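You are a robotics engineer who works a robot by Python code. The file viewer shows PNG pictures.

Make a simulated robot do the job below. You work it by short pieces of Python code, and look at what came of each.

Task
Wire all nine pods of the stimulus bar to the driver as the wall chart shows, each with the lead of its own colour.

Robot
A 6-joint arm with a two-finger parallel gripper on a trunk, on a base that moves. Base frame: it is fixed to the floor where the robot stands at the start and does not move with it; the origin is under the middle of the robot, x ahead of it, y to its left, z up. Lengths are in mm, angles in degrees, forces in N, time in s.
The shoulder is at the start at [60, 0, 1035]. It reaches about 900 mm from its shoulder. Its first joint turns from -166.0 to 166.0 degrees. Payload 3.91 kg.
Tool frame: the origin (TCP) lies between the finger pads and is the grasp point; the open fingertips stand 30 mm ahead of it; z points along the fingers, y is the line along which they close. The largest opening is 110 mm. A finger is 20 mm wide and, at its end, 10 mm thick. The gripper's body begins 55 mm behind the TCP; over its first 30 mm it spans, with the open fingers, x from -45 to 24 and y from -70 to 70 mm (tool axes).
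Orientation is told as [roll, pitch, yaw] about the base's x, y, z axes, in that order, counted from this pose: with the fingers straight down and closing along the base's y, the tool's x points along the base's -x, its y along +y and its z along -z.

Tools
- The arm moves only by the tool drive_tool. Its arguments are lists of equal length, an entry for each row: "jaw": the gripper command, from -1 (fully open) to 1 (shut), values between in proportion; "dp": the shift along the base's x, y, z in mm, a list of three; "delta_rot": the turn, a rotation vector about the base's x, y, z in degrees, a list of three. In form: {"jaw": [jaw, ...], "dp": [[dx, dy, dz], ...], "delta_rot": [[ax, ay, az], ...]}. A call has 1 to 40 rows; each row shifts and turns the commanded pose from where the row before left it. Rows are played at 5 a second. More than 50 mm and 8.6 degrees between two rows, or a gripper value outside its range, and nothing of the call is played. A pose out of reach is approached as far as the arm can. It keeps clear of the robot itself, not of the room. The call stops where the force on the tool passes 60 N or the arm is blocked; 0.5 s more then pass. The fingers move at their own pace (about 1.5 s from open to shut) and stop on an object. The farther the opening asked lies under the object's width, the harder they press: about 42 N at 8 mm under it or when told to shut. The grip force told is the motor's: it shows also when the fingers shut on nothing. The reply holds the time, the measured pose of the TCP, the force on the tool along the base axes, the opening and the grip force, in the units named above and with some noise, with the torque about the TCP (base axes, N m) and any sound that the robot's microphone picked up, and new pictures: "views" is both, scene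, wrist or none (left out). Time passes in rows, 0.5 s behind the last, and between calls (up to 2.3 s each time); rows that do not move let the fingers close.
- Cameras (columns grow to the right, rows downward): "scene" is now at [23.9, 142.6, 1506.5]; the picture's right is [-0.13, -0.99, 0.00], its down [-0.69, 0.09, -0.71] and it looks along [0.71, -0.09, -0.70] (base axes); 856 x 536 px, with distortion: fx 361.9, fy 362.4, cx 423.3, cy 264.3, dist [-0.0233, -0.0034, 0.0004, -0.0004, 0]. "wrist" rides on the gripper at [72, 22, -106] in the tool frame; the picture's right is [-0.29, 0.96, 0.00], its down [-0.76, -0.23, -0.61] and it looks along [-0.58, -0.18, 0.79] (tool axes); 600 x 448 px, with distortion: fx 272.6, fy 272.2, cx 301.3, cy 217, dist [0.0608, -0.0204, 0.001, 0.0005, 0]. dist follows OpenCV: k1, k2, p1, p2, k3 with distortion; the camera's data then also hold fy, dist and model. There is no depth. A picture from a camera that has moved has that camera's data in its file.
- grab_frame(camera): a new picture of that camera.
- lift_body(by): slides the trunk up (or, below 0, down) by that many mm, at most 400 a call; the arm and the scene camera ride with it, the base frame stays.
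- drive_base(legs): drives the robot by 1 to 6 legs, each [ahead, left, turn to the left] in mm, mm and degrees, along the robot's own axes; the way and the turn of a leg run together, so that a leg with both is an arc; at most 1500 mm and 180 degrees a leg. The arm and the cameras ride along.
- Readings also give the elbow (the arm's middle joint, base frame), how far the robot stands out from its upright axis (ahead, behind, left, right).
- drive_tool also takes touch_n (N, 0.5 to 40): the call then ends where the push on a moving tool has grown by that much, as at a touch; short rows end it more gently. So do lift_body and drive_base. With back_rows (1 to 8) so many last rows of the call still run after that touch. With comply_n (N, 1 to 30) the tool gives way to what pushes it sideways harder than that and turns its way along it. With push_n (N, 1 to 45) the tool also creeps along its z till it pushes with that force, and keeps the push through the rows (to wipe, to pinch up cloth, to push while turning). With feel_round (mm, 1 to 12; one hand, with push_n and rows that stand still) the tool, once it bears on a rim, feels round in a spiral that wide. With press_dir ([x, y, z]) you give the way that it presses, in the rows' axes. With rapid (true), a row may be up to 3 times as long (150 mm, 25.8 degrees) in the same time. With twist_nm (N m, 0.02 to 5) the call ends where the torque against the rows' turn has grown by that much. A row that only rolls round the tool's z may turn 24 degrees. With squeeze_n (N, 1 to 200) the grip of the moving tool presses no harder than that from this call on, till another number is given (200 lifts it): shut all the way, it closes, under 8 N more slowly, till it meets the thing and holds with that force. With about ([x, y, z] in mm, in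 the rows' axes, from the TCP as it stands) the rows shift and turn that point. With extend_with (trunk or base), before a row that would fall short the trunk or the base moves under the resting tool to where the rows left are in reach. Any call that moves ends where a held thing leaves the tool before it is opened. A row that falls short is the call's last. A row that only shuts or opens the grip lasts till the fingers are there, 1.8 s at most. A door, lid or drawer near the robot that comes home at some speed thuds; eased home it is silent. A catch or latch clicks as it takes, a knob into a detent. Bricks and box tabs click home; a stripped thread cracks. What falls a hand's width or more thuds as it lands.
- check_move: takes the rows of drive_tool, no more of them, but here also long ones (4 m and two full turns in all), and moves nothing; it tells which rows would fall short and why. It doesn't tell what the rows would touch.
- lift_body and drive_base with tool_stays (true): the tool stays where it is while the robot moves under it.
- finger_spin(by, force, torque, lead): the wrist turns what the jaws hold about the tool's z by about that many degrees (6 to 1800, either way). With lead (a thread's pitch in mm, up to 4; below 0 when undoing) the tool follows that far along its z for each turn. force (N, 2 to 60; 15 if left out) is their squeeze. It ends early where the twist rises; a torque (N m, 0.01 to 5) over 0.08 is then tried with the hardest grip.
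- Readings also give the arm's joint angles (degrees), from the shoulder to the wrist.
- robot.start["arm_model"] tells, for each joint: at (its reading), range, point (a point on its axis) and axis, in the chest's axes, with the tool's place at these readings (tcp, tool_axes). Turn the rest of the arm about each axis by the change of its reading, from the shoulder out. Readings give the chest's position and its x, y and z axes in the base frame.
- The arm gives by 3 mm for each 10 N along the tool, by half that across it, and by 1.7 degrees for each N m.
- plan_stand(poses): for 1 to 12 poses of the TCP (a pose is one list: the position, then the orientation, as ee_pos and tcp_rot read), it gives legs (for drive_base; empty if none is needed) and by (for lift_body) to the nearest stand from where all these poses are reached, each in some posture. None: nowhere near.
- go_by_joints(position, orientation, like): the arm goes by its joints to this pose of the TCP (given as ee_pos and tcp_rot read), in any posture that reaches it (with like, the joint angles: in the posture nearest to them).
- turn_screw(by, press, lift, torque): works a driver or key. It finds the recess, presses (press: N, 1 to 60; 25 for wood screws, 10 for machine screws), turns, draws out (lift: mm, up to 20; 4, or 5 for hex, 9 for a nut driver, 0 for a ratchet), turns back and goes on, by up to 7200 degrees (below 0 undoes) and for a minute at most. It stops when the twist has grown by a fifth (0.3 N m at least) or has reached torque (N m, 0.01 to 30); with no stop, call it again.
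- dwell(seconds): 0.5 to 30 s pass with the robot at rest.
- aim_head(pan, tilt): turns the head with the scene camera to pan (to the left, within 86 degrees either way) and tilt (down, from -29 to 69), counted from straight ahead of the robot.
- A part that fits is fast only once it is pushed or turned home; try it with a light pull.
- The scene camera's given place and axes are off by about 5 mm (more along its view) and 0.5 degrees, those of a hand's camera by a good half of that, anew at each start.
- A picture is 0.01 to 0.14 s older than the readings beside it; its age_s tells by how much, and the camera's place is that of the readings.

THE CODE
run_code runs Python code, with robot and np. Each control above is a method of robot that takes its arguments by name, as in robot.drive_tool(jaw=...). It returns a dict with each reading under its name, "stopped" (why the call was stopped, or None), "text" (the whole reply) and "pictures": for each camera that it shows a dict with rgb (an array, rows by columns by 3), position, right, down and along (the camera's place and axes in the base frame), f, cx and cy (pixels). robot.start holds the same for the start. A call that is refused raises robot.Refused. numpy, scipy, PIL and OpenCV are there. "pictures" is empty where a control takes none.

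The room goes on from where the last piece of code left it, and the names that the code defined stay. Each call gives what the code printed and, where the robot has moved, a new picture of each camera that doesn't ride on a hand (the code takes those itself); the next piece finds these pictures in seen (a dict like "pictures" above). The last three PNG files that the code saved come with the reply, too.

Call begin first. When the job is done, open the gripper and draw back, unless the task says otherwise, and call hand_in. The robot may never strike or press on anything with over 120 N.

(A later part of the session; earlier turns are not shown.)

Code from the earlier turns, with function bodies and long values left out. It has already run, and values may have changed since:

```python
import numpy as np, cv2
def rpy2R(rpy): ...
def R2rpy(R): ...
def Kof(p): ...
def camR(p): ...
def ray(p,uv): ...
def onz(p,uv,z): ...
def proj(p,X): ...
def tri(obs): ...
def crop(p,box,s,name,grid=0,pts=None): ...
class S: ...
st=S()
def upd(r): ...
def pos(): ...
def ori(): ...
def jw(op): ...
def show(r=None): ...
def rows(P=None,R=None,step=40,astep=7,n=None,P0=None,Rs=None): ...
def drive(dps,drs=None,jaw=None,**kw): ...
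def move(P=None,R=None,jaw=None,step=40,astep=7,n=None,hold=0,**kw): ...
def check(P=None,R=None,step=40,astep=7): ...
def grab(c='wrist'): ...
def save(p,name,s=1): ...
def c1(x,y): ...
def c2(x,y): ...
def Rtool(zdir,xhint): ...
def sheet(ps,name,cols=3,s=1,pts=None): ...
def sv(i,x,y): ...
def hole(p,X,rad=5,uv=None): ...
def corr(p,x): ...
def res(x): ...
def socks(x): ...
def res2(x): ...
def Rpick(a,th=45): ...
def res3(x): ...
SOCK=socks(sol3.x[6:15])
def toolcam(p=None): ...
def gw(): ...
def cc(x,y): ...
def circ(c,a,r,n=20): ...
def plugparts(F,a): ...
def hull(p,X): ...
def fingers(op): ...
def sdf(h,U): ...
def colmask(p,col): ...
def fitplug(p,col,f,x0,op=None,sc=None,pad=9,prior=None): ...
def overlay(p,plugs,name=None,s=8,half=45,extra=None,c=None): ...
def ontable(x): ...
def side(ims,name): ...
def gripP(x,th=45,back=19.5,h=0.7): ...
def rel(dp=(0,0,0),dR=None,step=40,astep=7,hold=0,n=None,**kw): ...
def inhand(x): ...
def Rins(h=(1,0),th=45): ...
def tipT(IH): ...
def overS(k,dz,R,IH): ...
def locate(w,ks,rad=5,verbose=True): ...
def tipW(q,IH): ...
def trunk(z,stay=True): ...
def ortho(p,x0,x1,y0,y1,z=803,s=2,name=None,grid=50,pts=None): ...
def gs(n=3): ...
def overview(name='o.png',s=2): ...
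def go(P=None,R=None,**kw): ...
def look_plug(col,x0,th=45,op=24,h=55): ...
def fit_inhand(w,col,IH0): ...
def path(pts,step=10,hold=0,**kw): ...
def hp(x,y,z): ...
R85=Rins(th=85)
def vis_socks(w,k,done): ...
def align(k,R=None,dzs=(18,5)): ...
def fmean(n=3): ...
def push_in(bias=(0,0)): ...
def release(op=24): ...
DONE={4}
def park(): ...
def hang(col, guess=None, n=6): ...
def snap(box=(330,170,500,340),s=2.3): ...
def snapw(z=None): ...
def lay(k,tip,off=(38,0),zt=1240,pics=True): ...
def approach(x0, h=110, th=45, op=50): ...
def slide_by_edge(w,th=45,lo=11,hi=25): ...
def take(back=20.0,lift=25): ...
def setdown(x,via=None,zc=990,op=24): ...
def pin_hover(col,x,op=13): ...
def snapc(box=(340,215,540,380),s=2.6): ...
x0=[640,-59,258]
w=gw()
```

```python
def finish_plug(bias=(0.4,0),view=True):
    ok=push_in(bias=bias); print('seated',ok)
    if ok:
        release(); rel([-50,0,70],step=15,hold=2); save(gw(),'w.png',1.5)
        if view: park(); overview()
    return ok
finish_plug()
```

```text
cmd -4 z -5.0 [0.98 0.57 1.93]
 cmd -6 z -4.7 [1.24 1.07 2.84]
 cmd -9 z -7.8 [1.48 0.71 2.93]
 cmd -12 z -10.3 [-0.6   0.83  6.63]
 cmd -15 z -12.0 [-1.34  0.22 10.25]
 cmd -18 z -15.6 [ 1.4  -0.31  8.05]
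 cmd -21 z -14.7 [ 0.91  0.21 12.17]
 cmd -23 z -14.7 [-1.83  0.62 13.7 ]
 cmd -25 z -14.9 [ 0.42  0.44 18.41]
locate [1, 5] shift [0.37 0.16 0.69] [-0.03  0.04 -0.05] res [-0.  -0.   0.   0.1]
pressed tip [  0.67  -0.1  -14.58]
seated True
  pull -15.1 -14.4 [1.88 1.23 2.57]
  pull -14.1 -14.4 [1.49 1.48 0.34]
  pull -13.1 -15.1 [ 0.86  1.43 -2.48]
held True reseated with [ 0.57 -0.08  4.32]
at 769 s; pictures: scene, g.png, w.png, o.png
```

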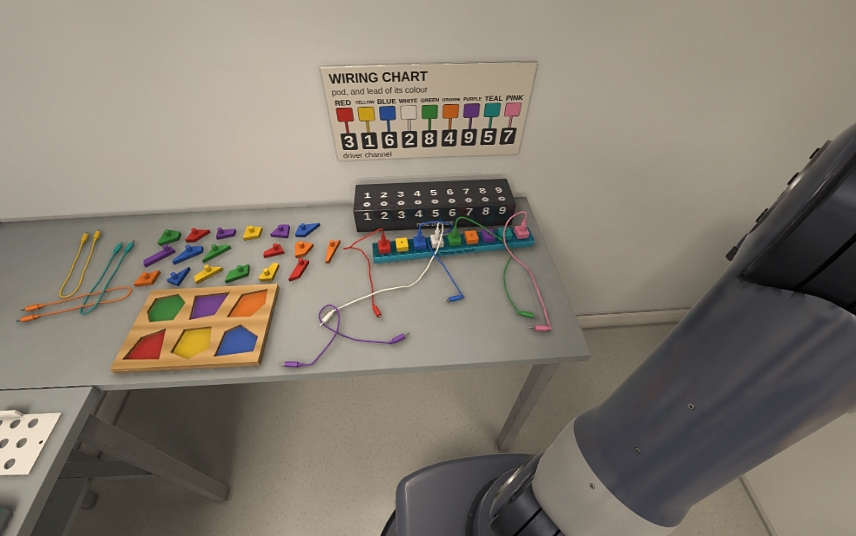

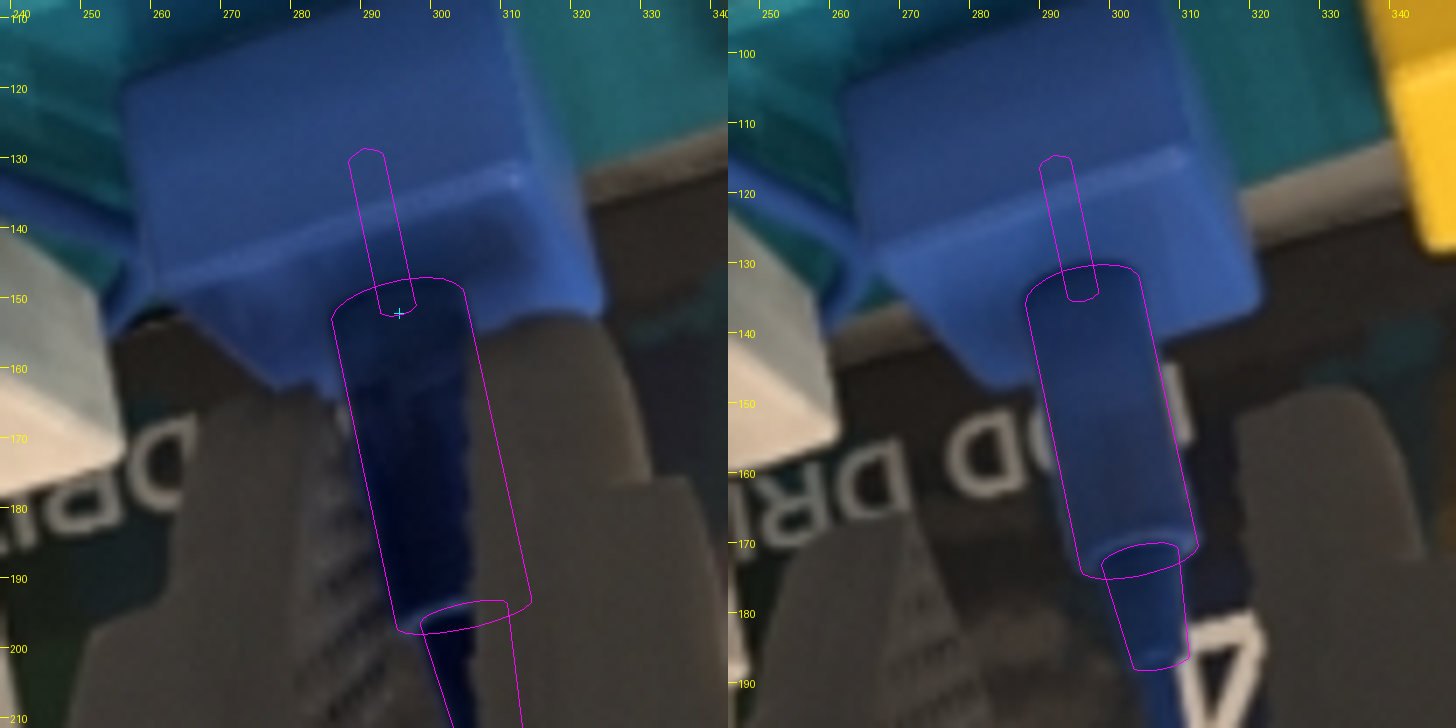

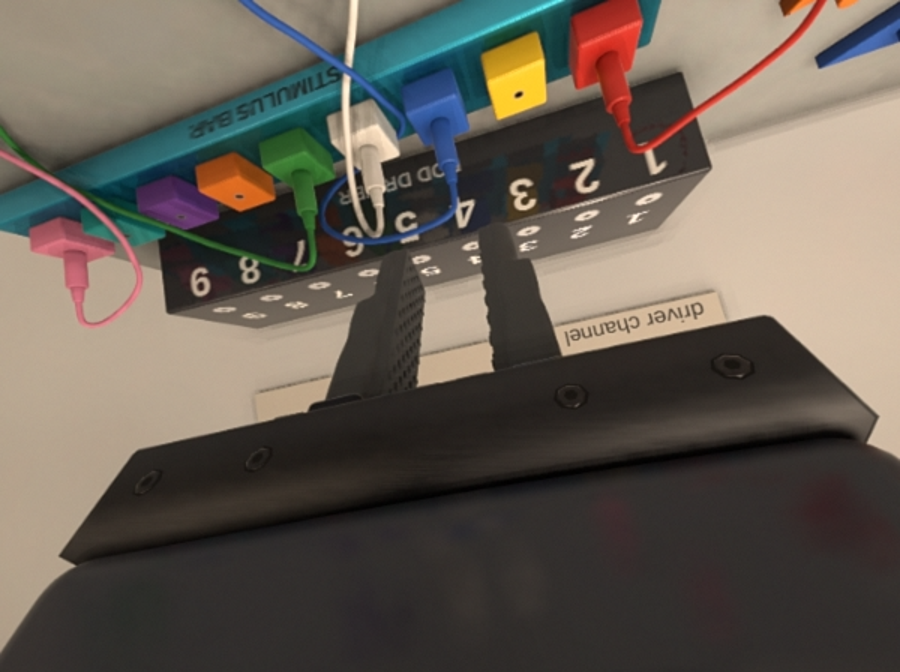

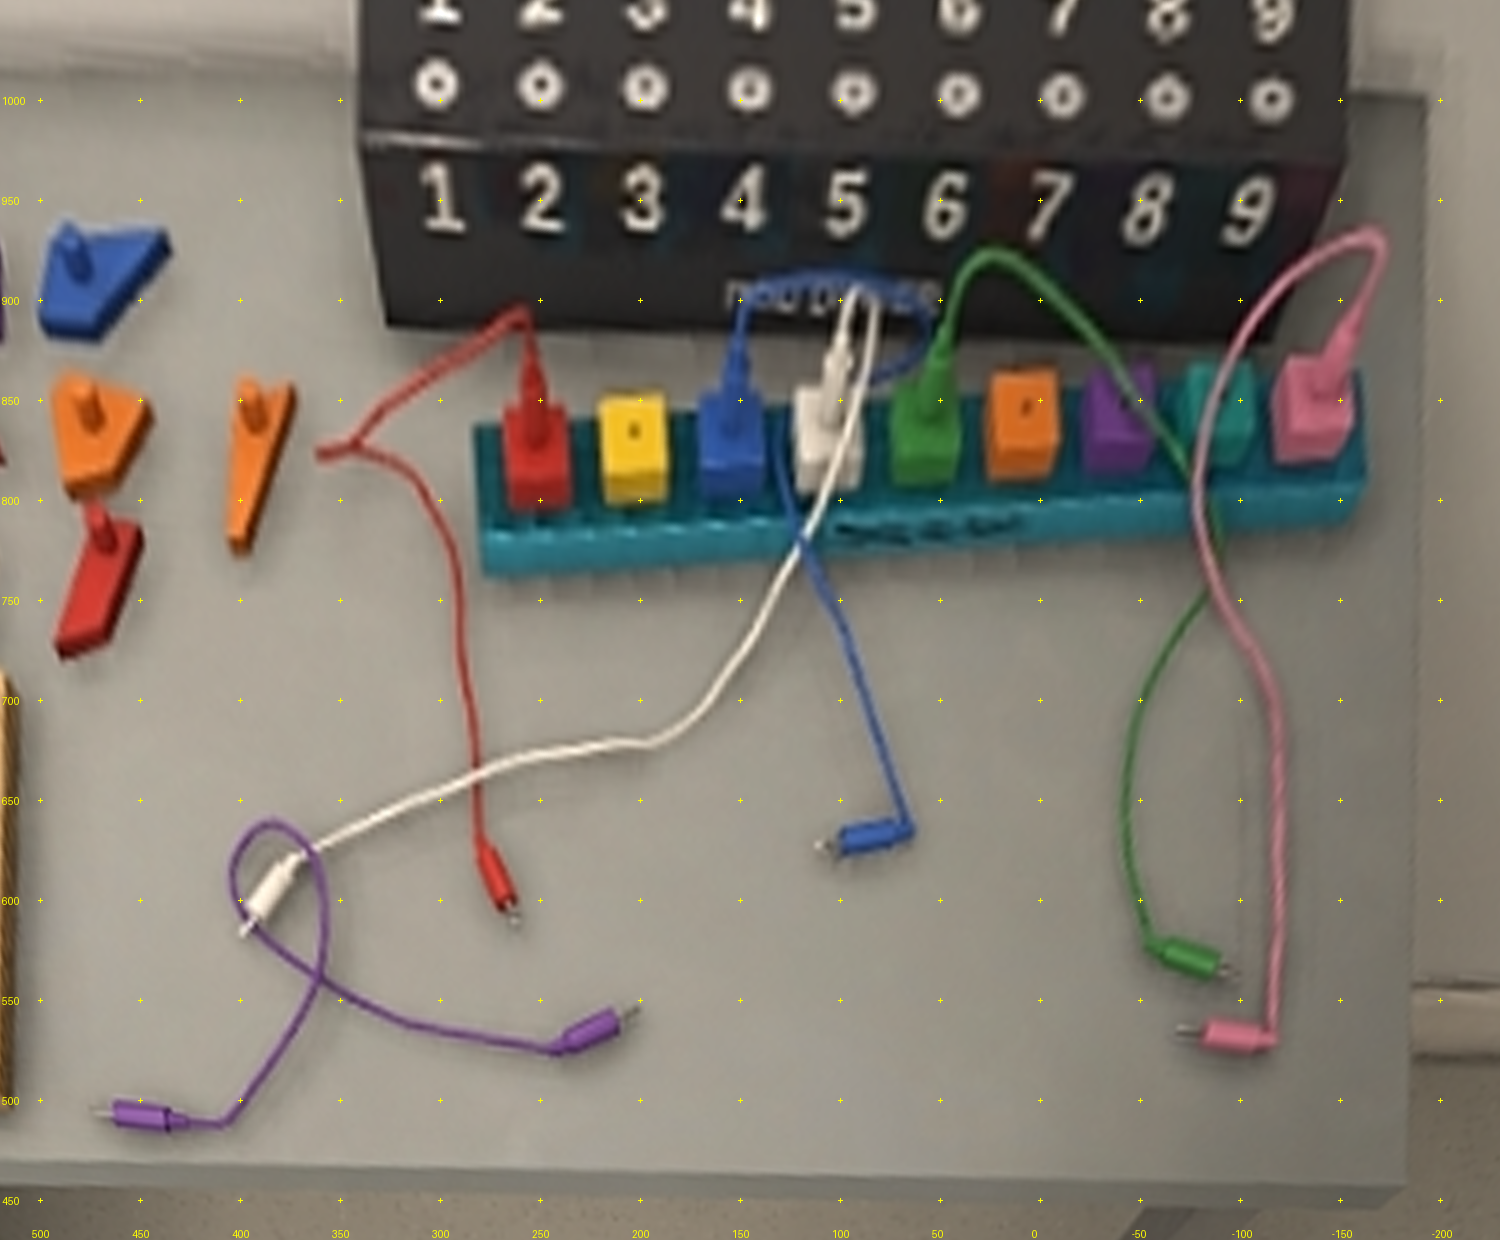

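```python
x0=[491,460,85]
approach(x0,h=100); look_plug('purple',x0,op=24); take()
path([(pos()+[0,-10,60],ori()),([500,380,1040],rpy2R([0,-5,-40])),([510,320,1180],R85),([510,280,1295],R85)],step=10,hold=3)
a=gs(1); w=gw(); save(w,'w.png',1.5)
```

```text
t 777.7 pos [487.1, 425.3, 930.1] rot [0.1, 45.2, -95.0] F [1.0, 0.0, -0.3] T [-0.01, 0.0, 0.0] op 50.4 gf 0.1 stop None q [-34.9, 35.3, 0.0, 103.3, 77.4, 33.9, 65.1] []
far fit [490.15 456.07  83.32] 0.9457613421201706
near fit [489.52 455.78  83.59] 0.962725614237183
STOPPED stopped in row 12: the force on the tool changed by as much as was asked; the commanded pose now lies on the row's line, as far along as the tool got
touch True [0.37, 0.15, 1.42] corner height 0.3 -0.2
opening 10.1 [0.2, -0.1, -0.5]
in hand [20.9  5.4  0.   0.1] op 10.1
at 798 s; pictures: scene, f.png, g.png, w.png
```

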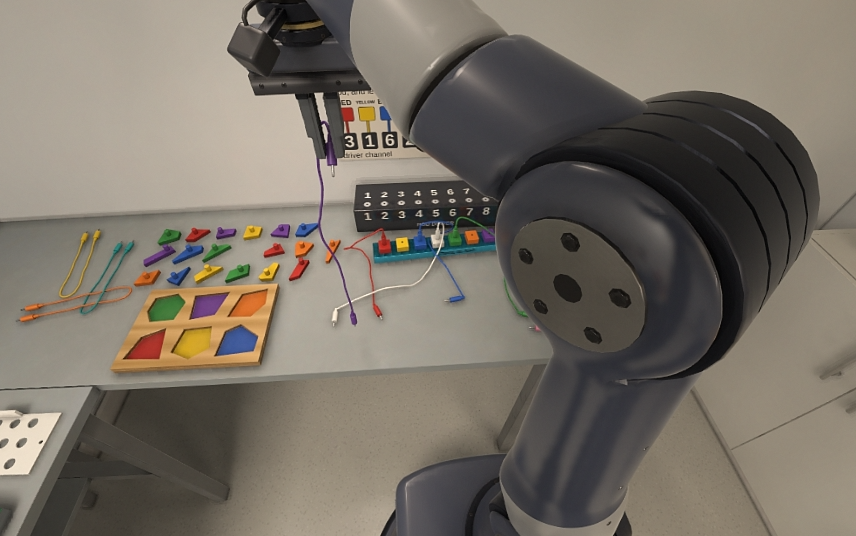

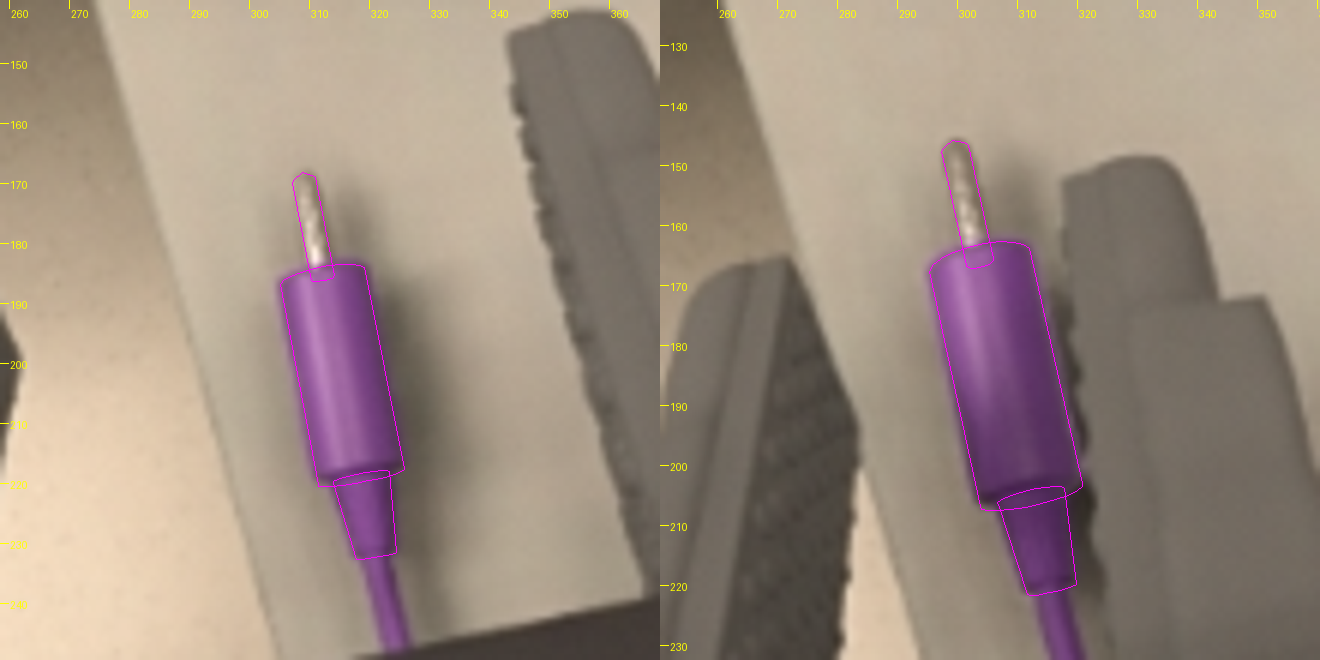

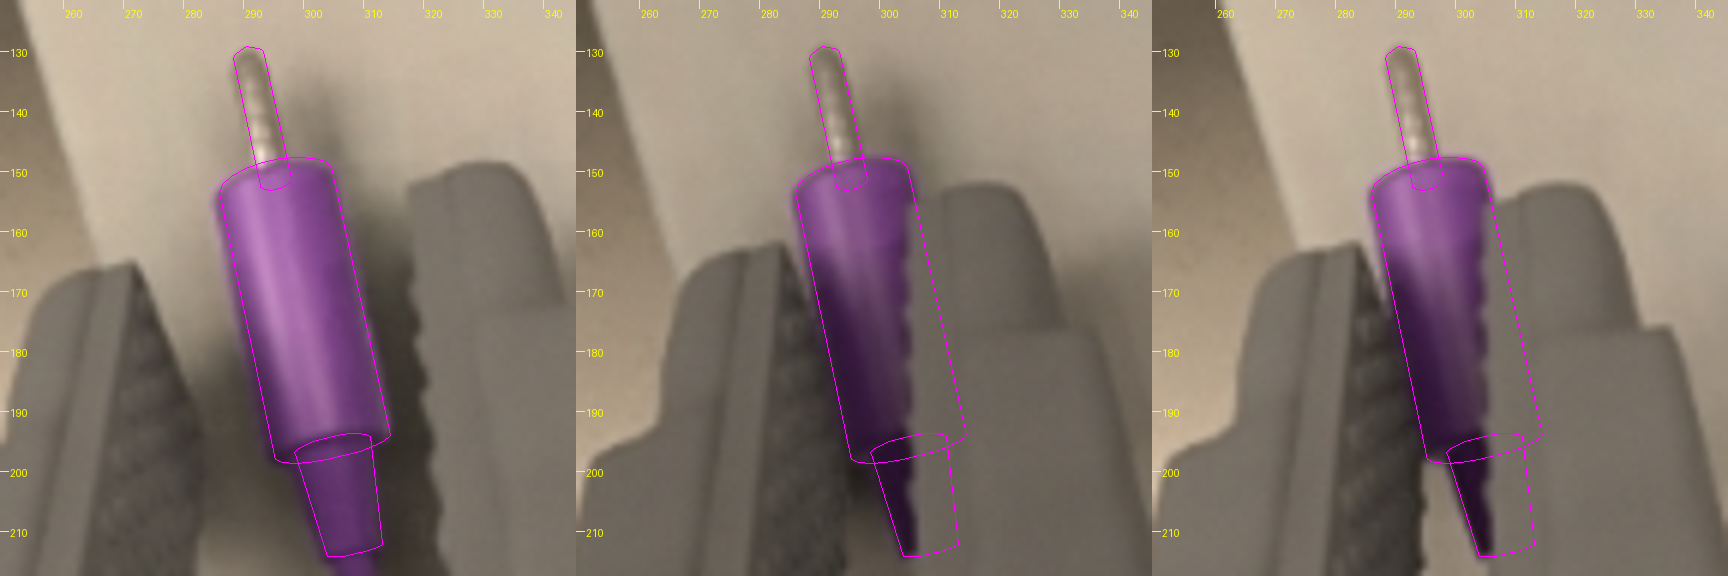

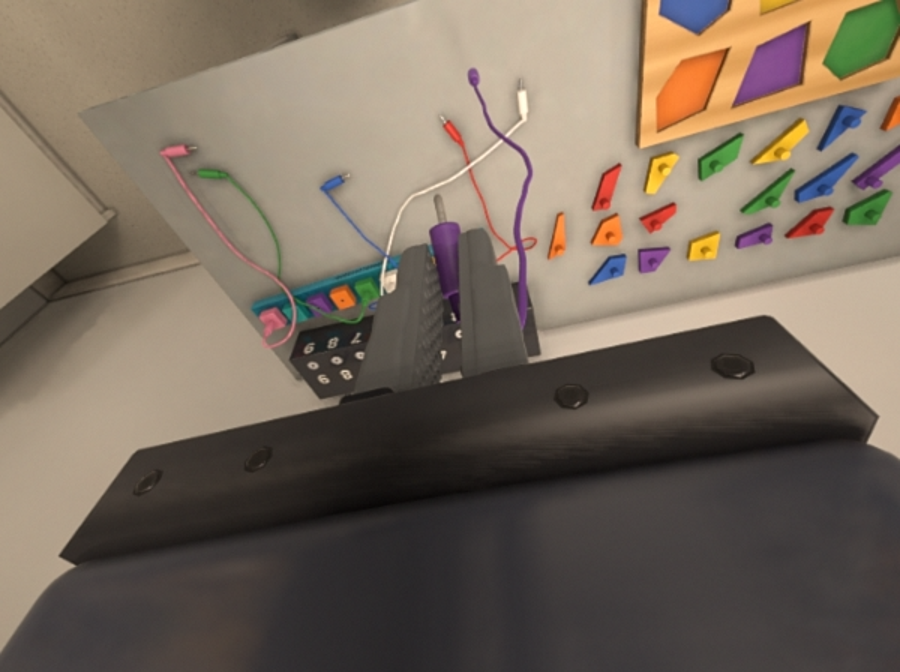

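```python
def lay(k,tip,off=(38,0),zt=1240,pics=True):
    t=np.array(tip,float)-off; R=Rins(th=st.th); E=overS(k,50,R,st.IH); D=E[:2]-t; L=np.linalg.norm(D); u=D/L
    ims=[]
    def sn():
        if pics: ims.append(ortho(gs(1),430,860,tip[1]-150,tip[1]+150,s=1.3))
    path([([t[0],t[1],zt+40],R85)],step=6,hold=5)
    path([([t[0],t[1],zt+3],R85),(np.r_[t+u*18,zt-9],R85),(np.r_[t+u*48,zt-40],R85)],step=4,hold=1); sn()
    path([(np.r_[t+u*L*0.25,zt-100],R85),(np.r_[t+u*L*0.42,zt-185],R85)],step=6,hold=1); sn()
    path([(np.r_[t+u*L*0.6,E[2]+45],Rins(th=70))],step=6,hold=1); sn()
    trunk(835)
    path([(np.r_[t+u*L*0.8,E[2]+15],R),(E,R)],step=6,hold=1); sn()
    if pics: side(ims,'s.png')
go([490,60,1300],R85,step=6)
lay(6,(510,20),off=(38,22),zt=1250); align(6)
```

```text
locate [5, 6, 7] shift [ 0.64  1.54 -1.03] [ 0.02  0.13 -0.05] res [ 0.  -0.  -0.4 -0.1  0.4  0.2]
tip-socket [ 0.66  0.95 17.89] F [-1.0, -0.3, 0.4]
locate [5, 6, 7] shift [ 2.3  -0.12 -0.44] [-0.01  0.04 -0.05] res [-0.   0.  -0.1 -0.2  0.1  0.2]
tip-socket [1.29 0.36 4.42] F [0.5, 0.0, 0.1]
at 838 s; pictures: scene, s.png, f.png, w.png
```

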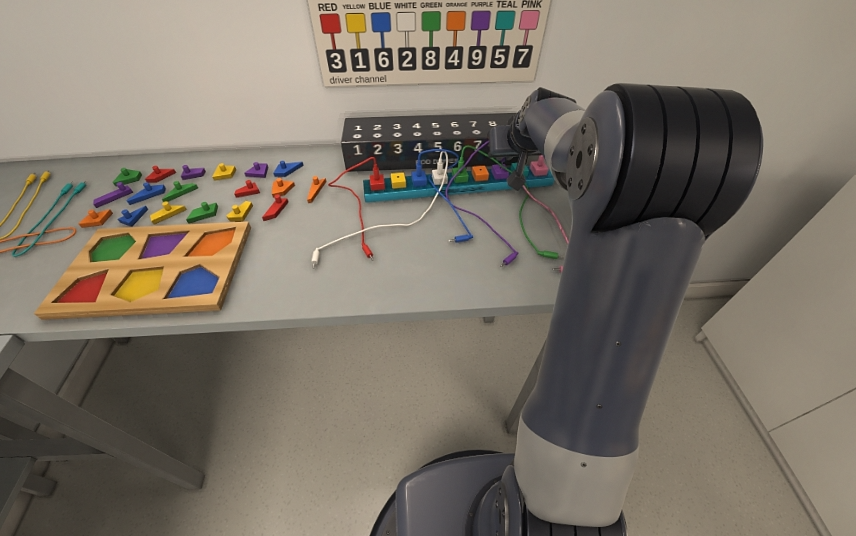

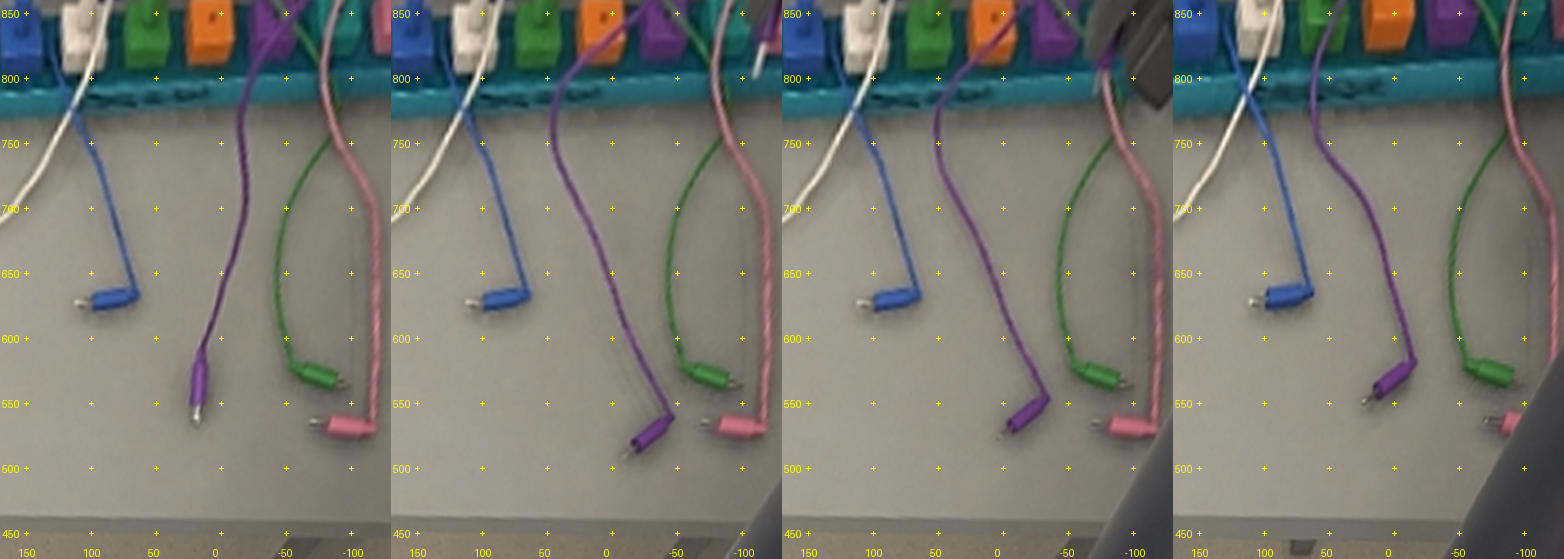

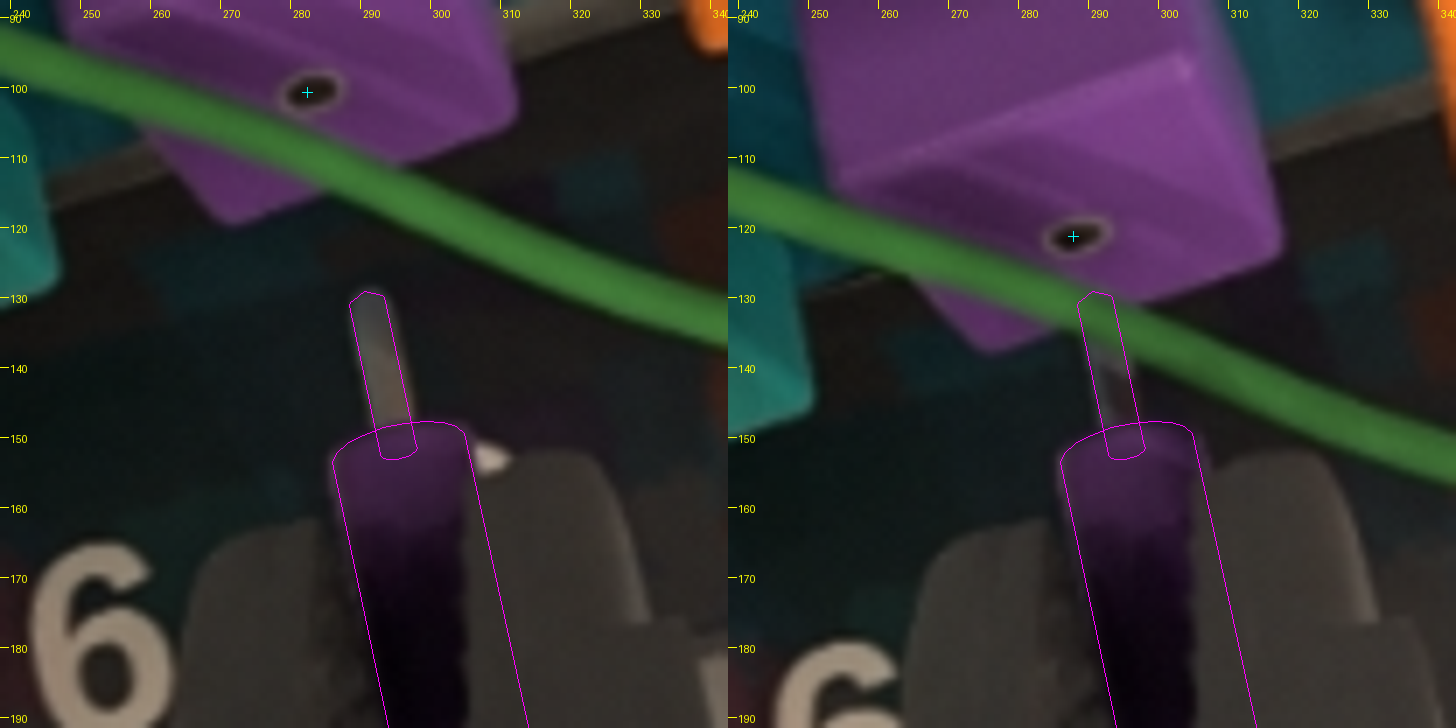

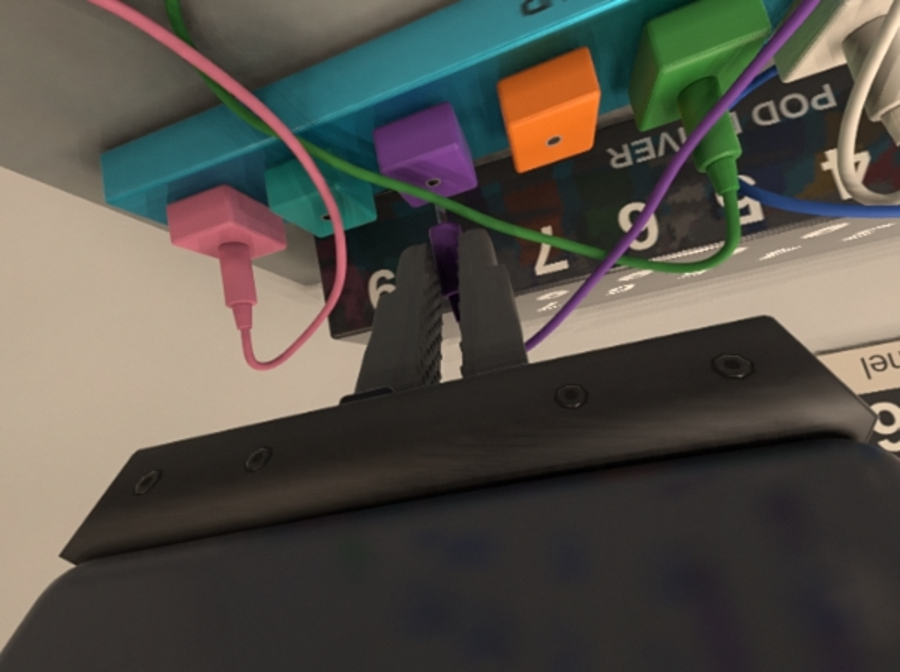

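```python
print(pos()+ori()@tipT(st.IH)-SOCK[6])
finish_plug(bias=(1.0,0))
```

```text
[-0.02 -0.1   5.14]
 cmd -4 z -2.4 [ 0.88 -0.16  1.73]
 cmd -6 z -4.0 [1.78 0.96 5.03]
locate [5, 7] shift [ 0.51  0.66 -0.56] [ 0.    0.07 -0.14] res [-0.1 -0.2  0.1  0.2]
blocked? tip [ 1.19 -0.17 -2.6 ]
seated False
at 844 s; pictures: scene, g.png
```

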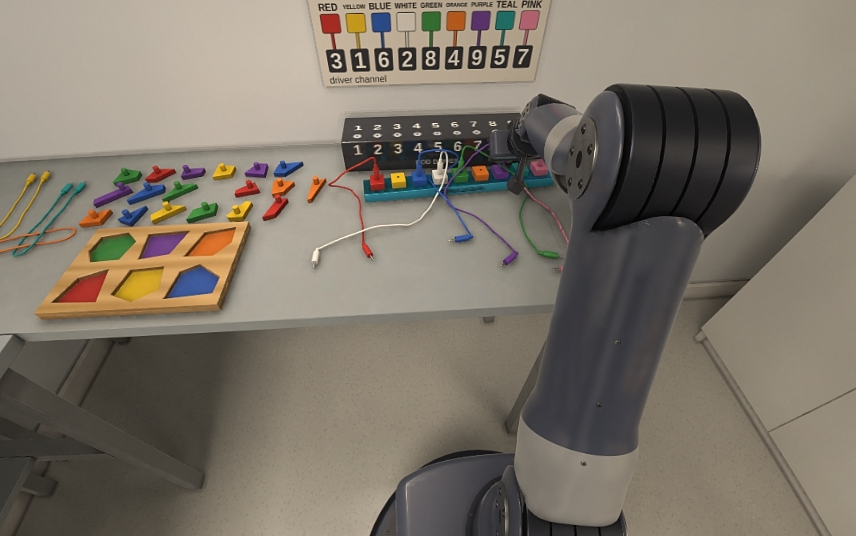

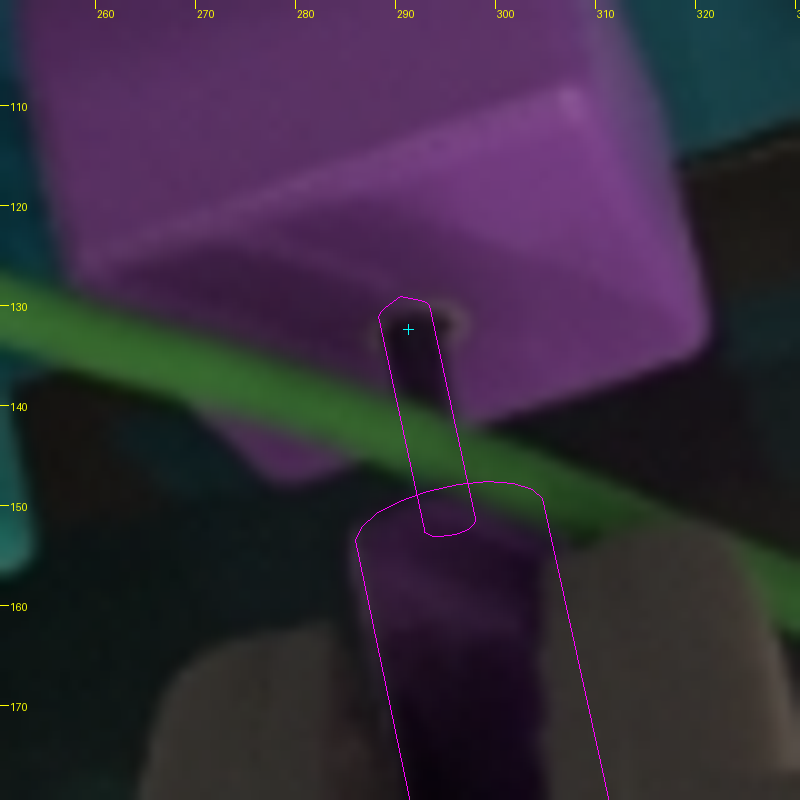

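```python
def push_rest(F0,z0,dz,F):
    k=st.k
    while dz>-30:
        lat=np.clip(F[:2]*0.25,-0.5,0.5)*(np.abs(F[:2])>1.2)
        d=2 if (dz>-9 or dz<=-20) else 3
        r=drive([[lat[0]/3,lat[1]/3,-d/3]]*3+[[0,0,0]]*3); dz-=d; F=np.array(r['mean force'])-F0; print(' cmd',dz,'z',round(pos()[2]-z0,1),F)
        if F[2]>14.5 or (dz>-11 and F[2]>8.5): break
    w=gw(); q,ob=locate(w,[j for j in vis_socks(w,k,DONE) if j!=k],rad=4); t=tipW(q,st.IH)-SOCK[k]; print('pressed tip',t)
    st.dz=dz; st.F0=F0; st.z0=z0; st.im_press=overlay(toolcam(w),[inhand(st.IH)],'g.png',s=7,half=52,extra=np.atleast_2d(proj(q,SOCK)),c=(291,160))
    return pos()[2]-z0<-12.3 and t[2]<-12.8
def push_in(bias=(0,0)):
    k=st.k; e=st.e
    F0=fmean(4)
    drive([[-e[0]+bias[0],-e[1]+bias[1],0]]+[[0,0,0]]*2); z0=pos()[2]-e[2]; dz=e[2]
    n=int(np.ceil(dz+2)); drive([[0,0,-(dz+2)/n]]*n); dz=-2
    r=drive([[0,0,-1]]*2+[[0,0,0]]*3); dz=-4; F=np.array(r['mean force'])-F0; print(' cmd',dz,'z',round(pos()[2]-z0,1),F)
    return push_rest(F0,z0,dz,F)
z0=pos()[2]+3.5
drive([[0.5,0.4,0]]+[[0,0,0]]*2); F=fmean(); print(F,pos()[2]-z0)
ok=push_rest(np.zeros(3),z0,-6,F); print(ok)
```

```text
[ 2.17 -0.27  1.94] -4.899999999999977
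 cmd -8 z -5.6 [ 1.39 -0.57  3.24]
 cmd -10 z -9.0 [-0.93 -0.86  2.49]
 cmd -13 z -10.7 [-1.03 -0.72  5.16]
 cmd -16 z -10.8 [-0.83 -0.71  8.36]
 cmd -19 z -13.6 [-0.85 -0.59  8.38]
 cmd -22 z -15.1 [ 0.44 -0.61  9.38]
 cmd -24 z -15.2 [-1.85  0.32 13.46]
 cmd -26 z -15.4 [ 0.09 -0.53 17.45]
locate [5, 7] shift [ 1.81 -0.23 -0.11] [-0.02  0.03 -0.1 ] res [-0.1 -0.1  0.1  0.1]
pressed tip [  2.85  -0.11 -15.04]
True
at 856 s; pictures: scene, g.png
```

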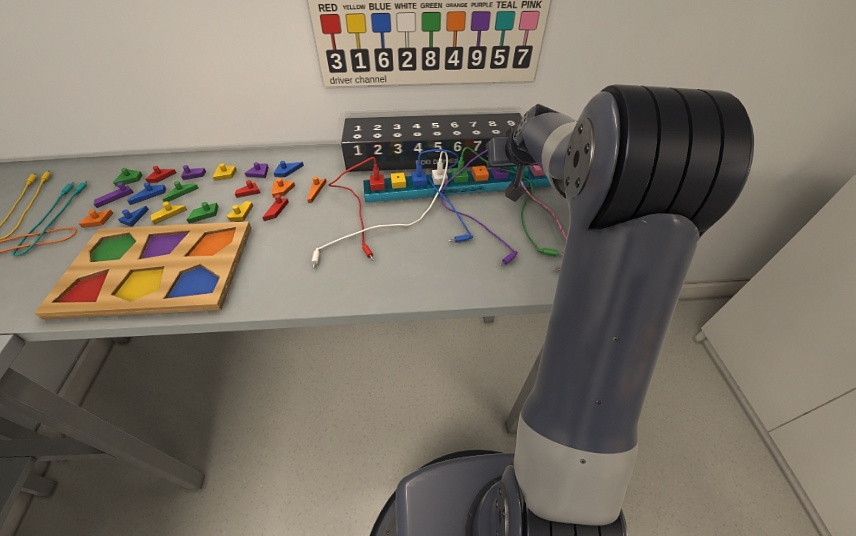

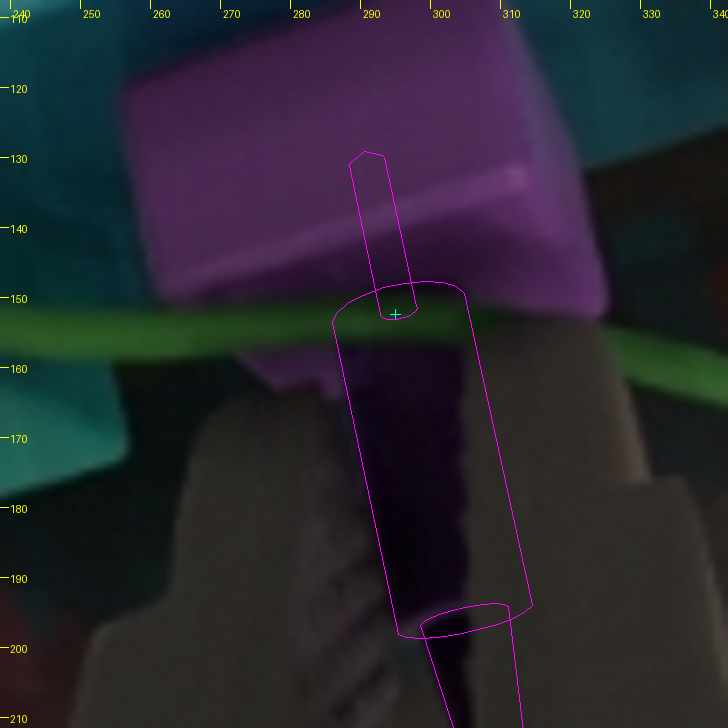

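```python
release(); rel([-50,0,70],step=15,hold=2); save(gw(),'w.png',1.5); park(); ov=overview()
```

```text
pull -16.4 -14.9 [ 1.83 -1.18  1.95]
  pull -15.4 -14.9 [ 1.28 -1.2   0.38]
  pull -14.4 -15.3 [ 0.37 -0.65 -3.12]
held True reseated with [-0.03 -0.82  5.08]
at 876 s; pictures: scene, g.png, w.png, o.png
```

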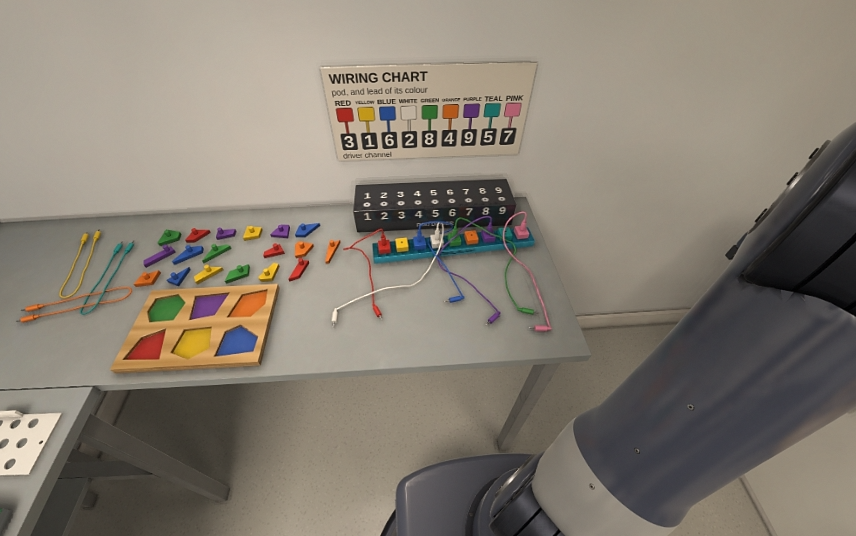

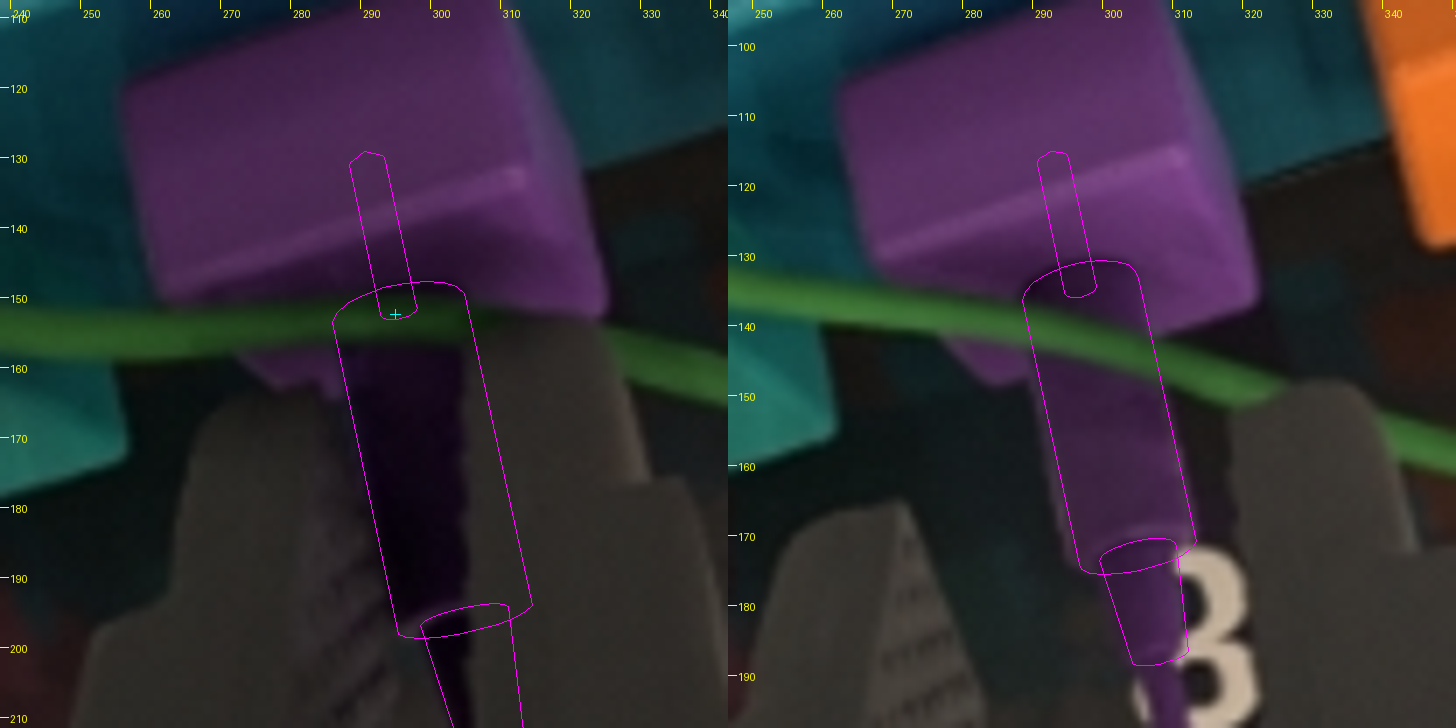

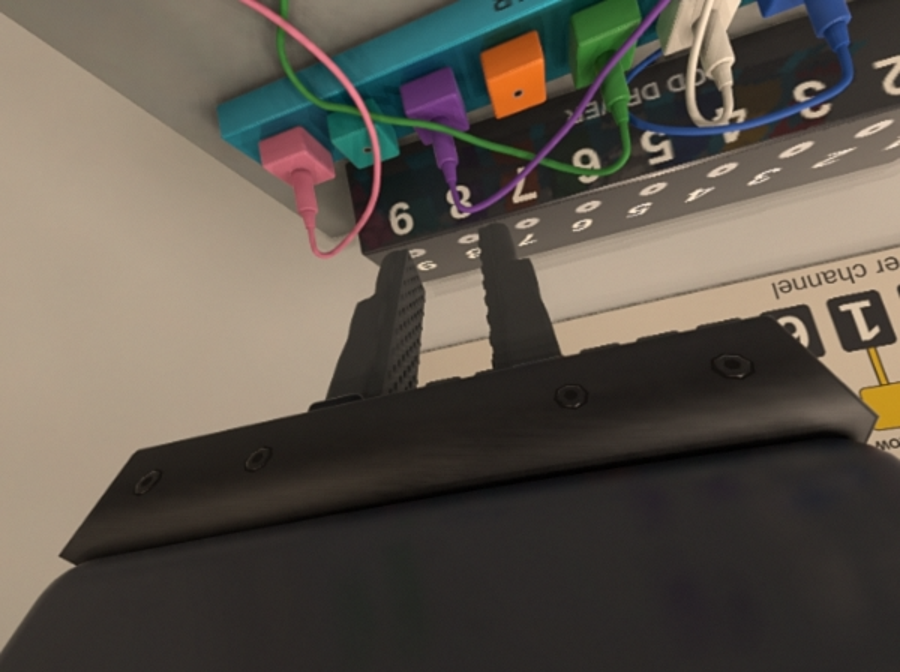

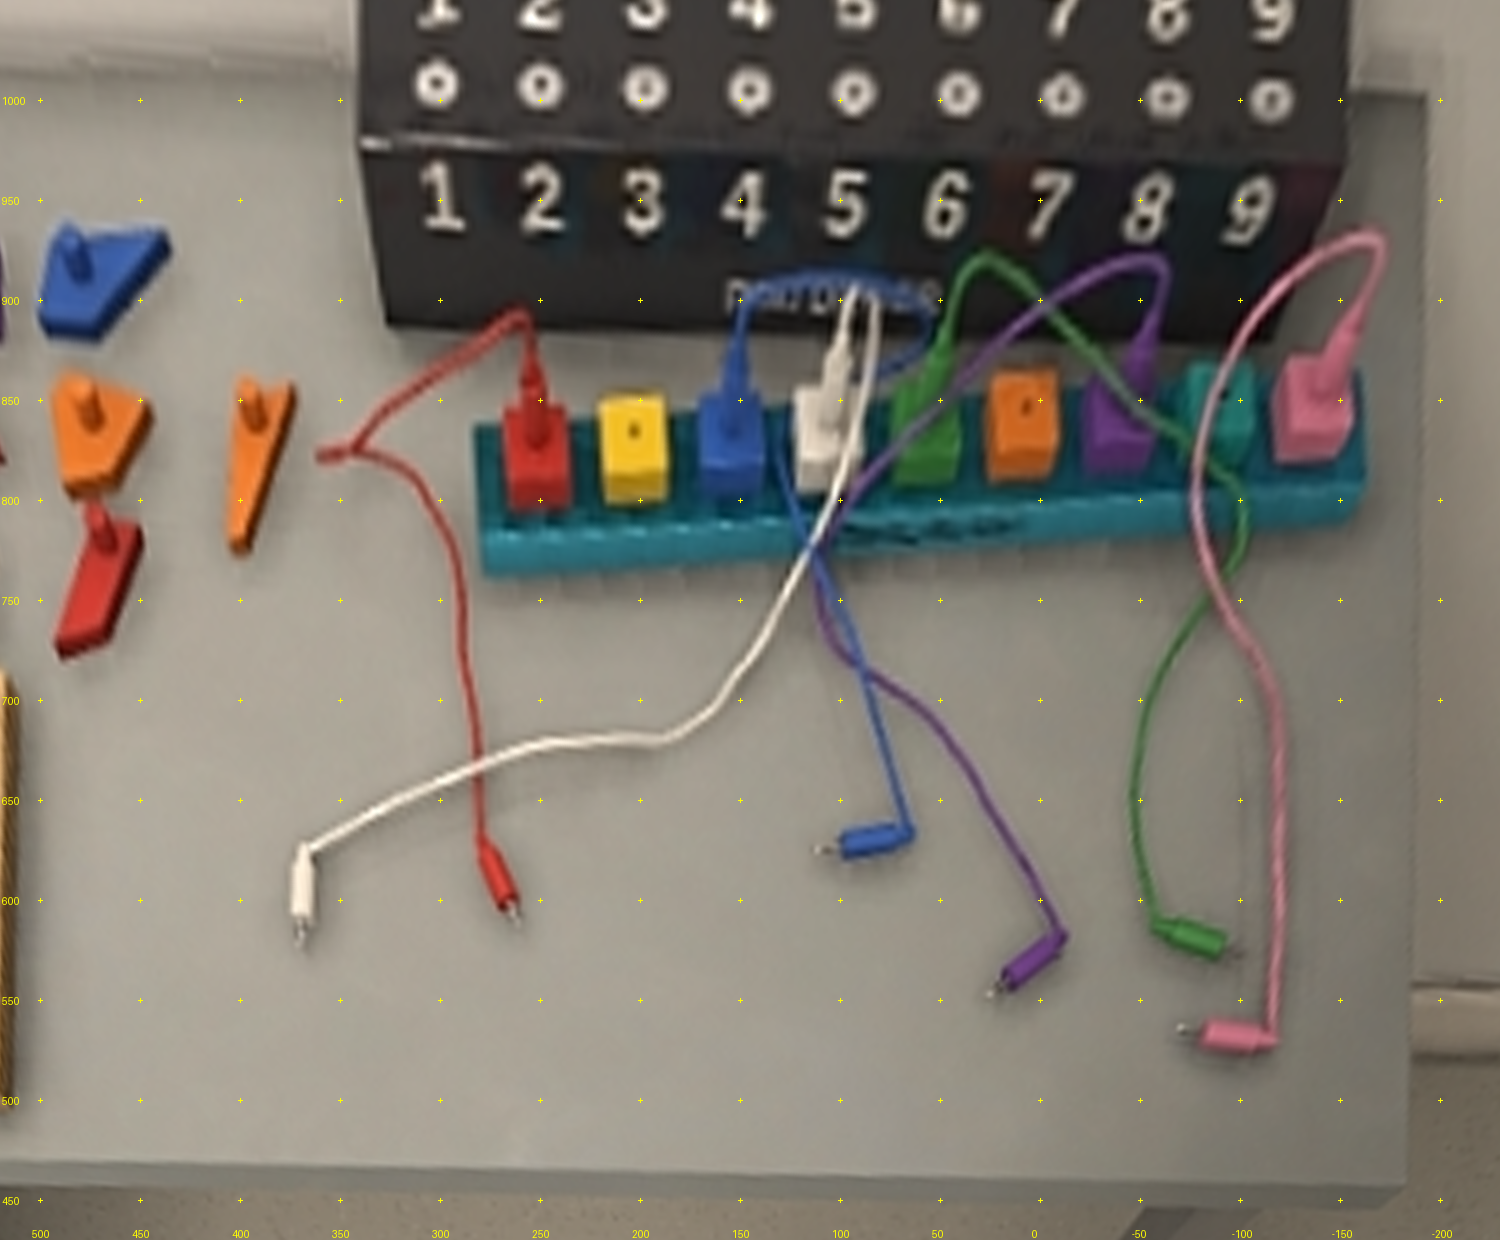

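```python
go([450,-150,1150],rpy2R([0,0,0]))
r=upd(robot.drive_base(legs=[[0,420,0],[0,0,35]])); print(r['text'])
r=upd(robot.aim_head(pan=10,tilt=42)); far0=gs(); ortho(far0,450,1020,650,1250,s=2,name='o.png')
```

```text
t: 882.0
ee_pos: [507.0, 512.5, 1149.5]
tcp_rot: [-0.1, 0.1, 34.4]
force: [0.0, 0.8, -0.4]
ft_torque: [-0.01, -0.04, -0.02]
opening: 24.5
gripper_force: 0.1
joint angles: [35.7, 8.3, 0.0, 83.8, -0.2, 87.8, -35.4]
elbow: [175.0, 518.3, 1398.9]
trunk travel left (down, up): [-473.0, 117.0]
robot x, y, heading: [97.2, 482.3, 34.8]
stands out: [404.0, 296.0, 296.0, 296.0]
chest position: [99.4, 486.0, 1033.4]
chest axes: [[0.8214, 0.5703, -0.0002], [-0.5703, 0.8214, -0.0001], [0.0001, 0.0002, 1.0]]
head pan, tilt: [-5.0, 47.9]
at 883 s; pictures: scene, o.png
```

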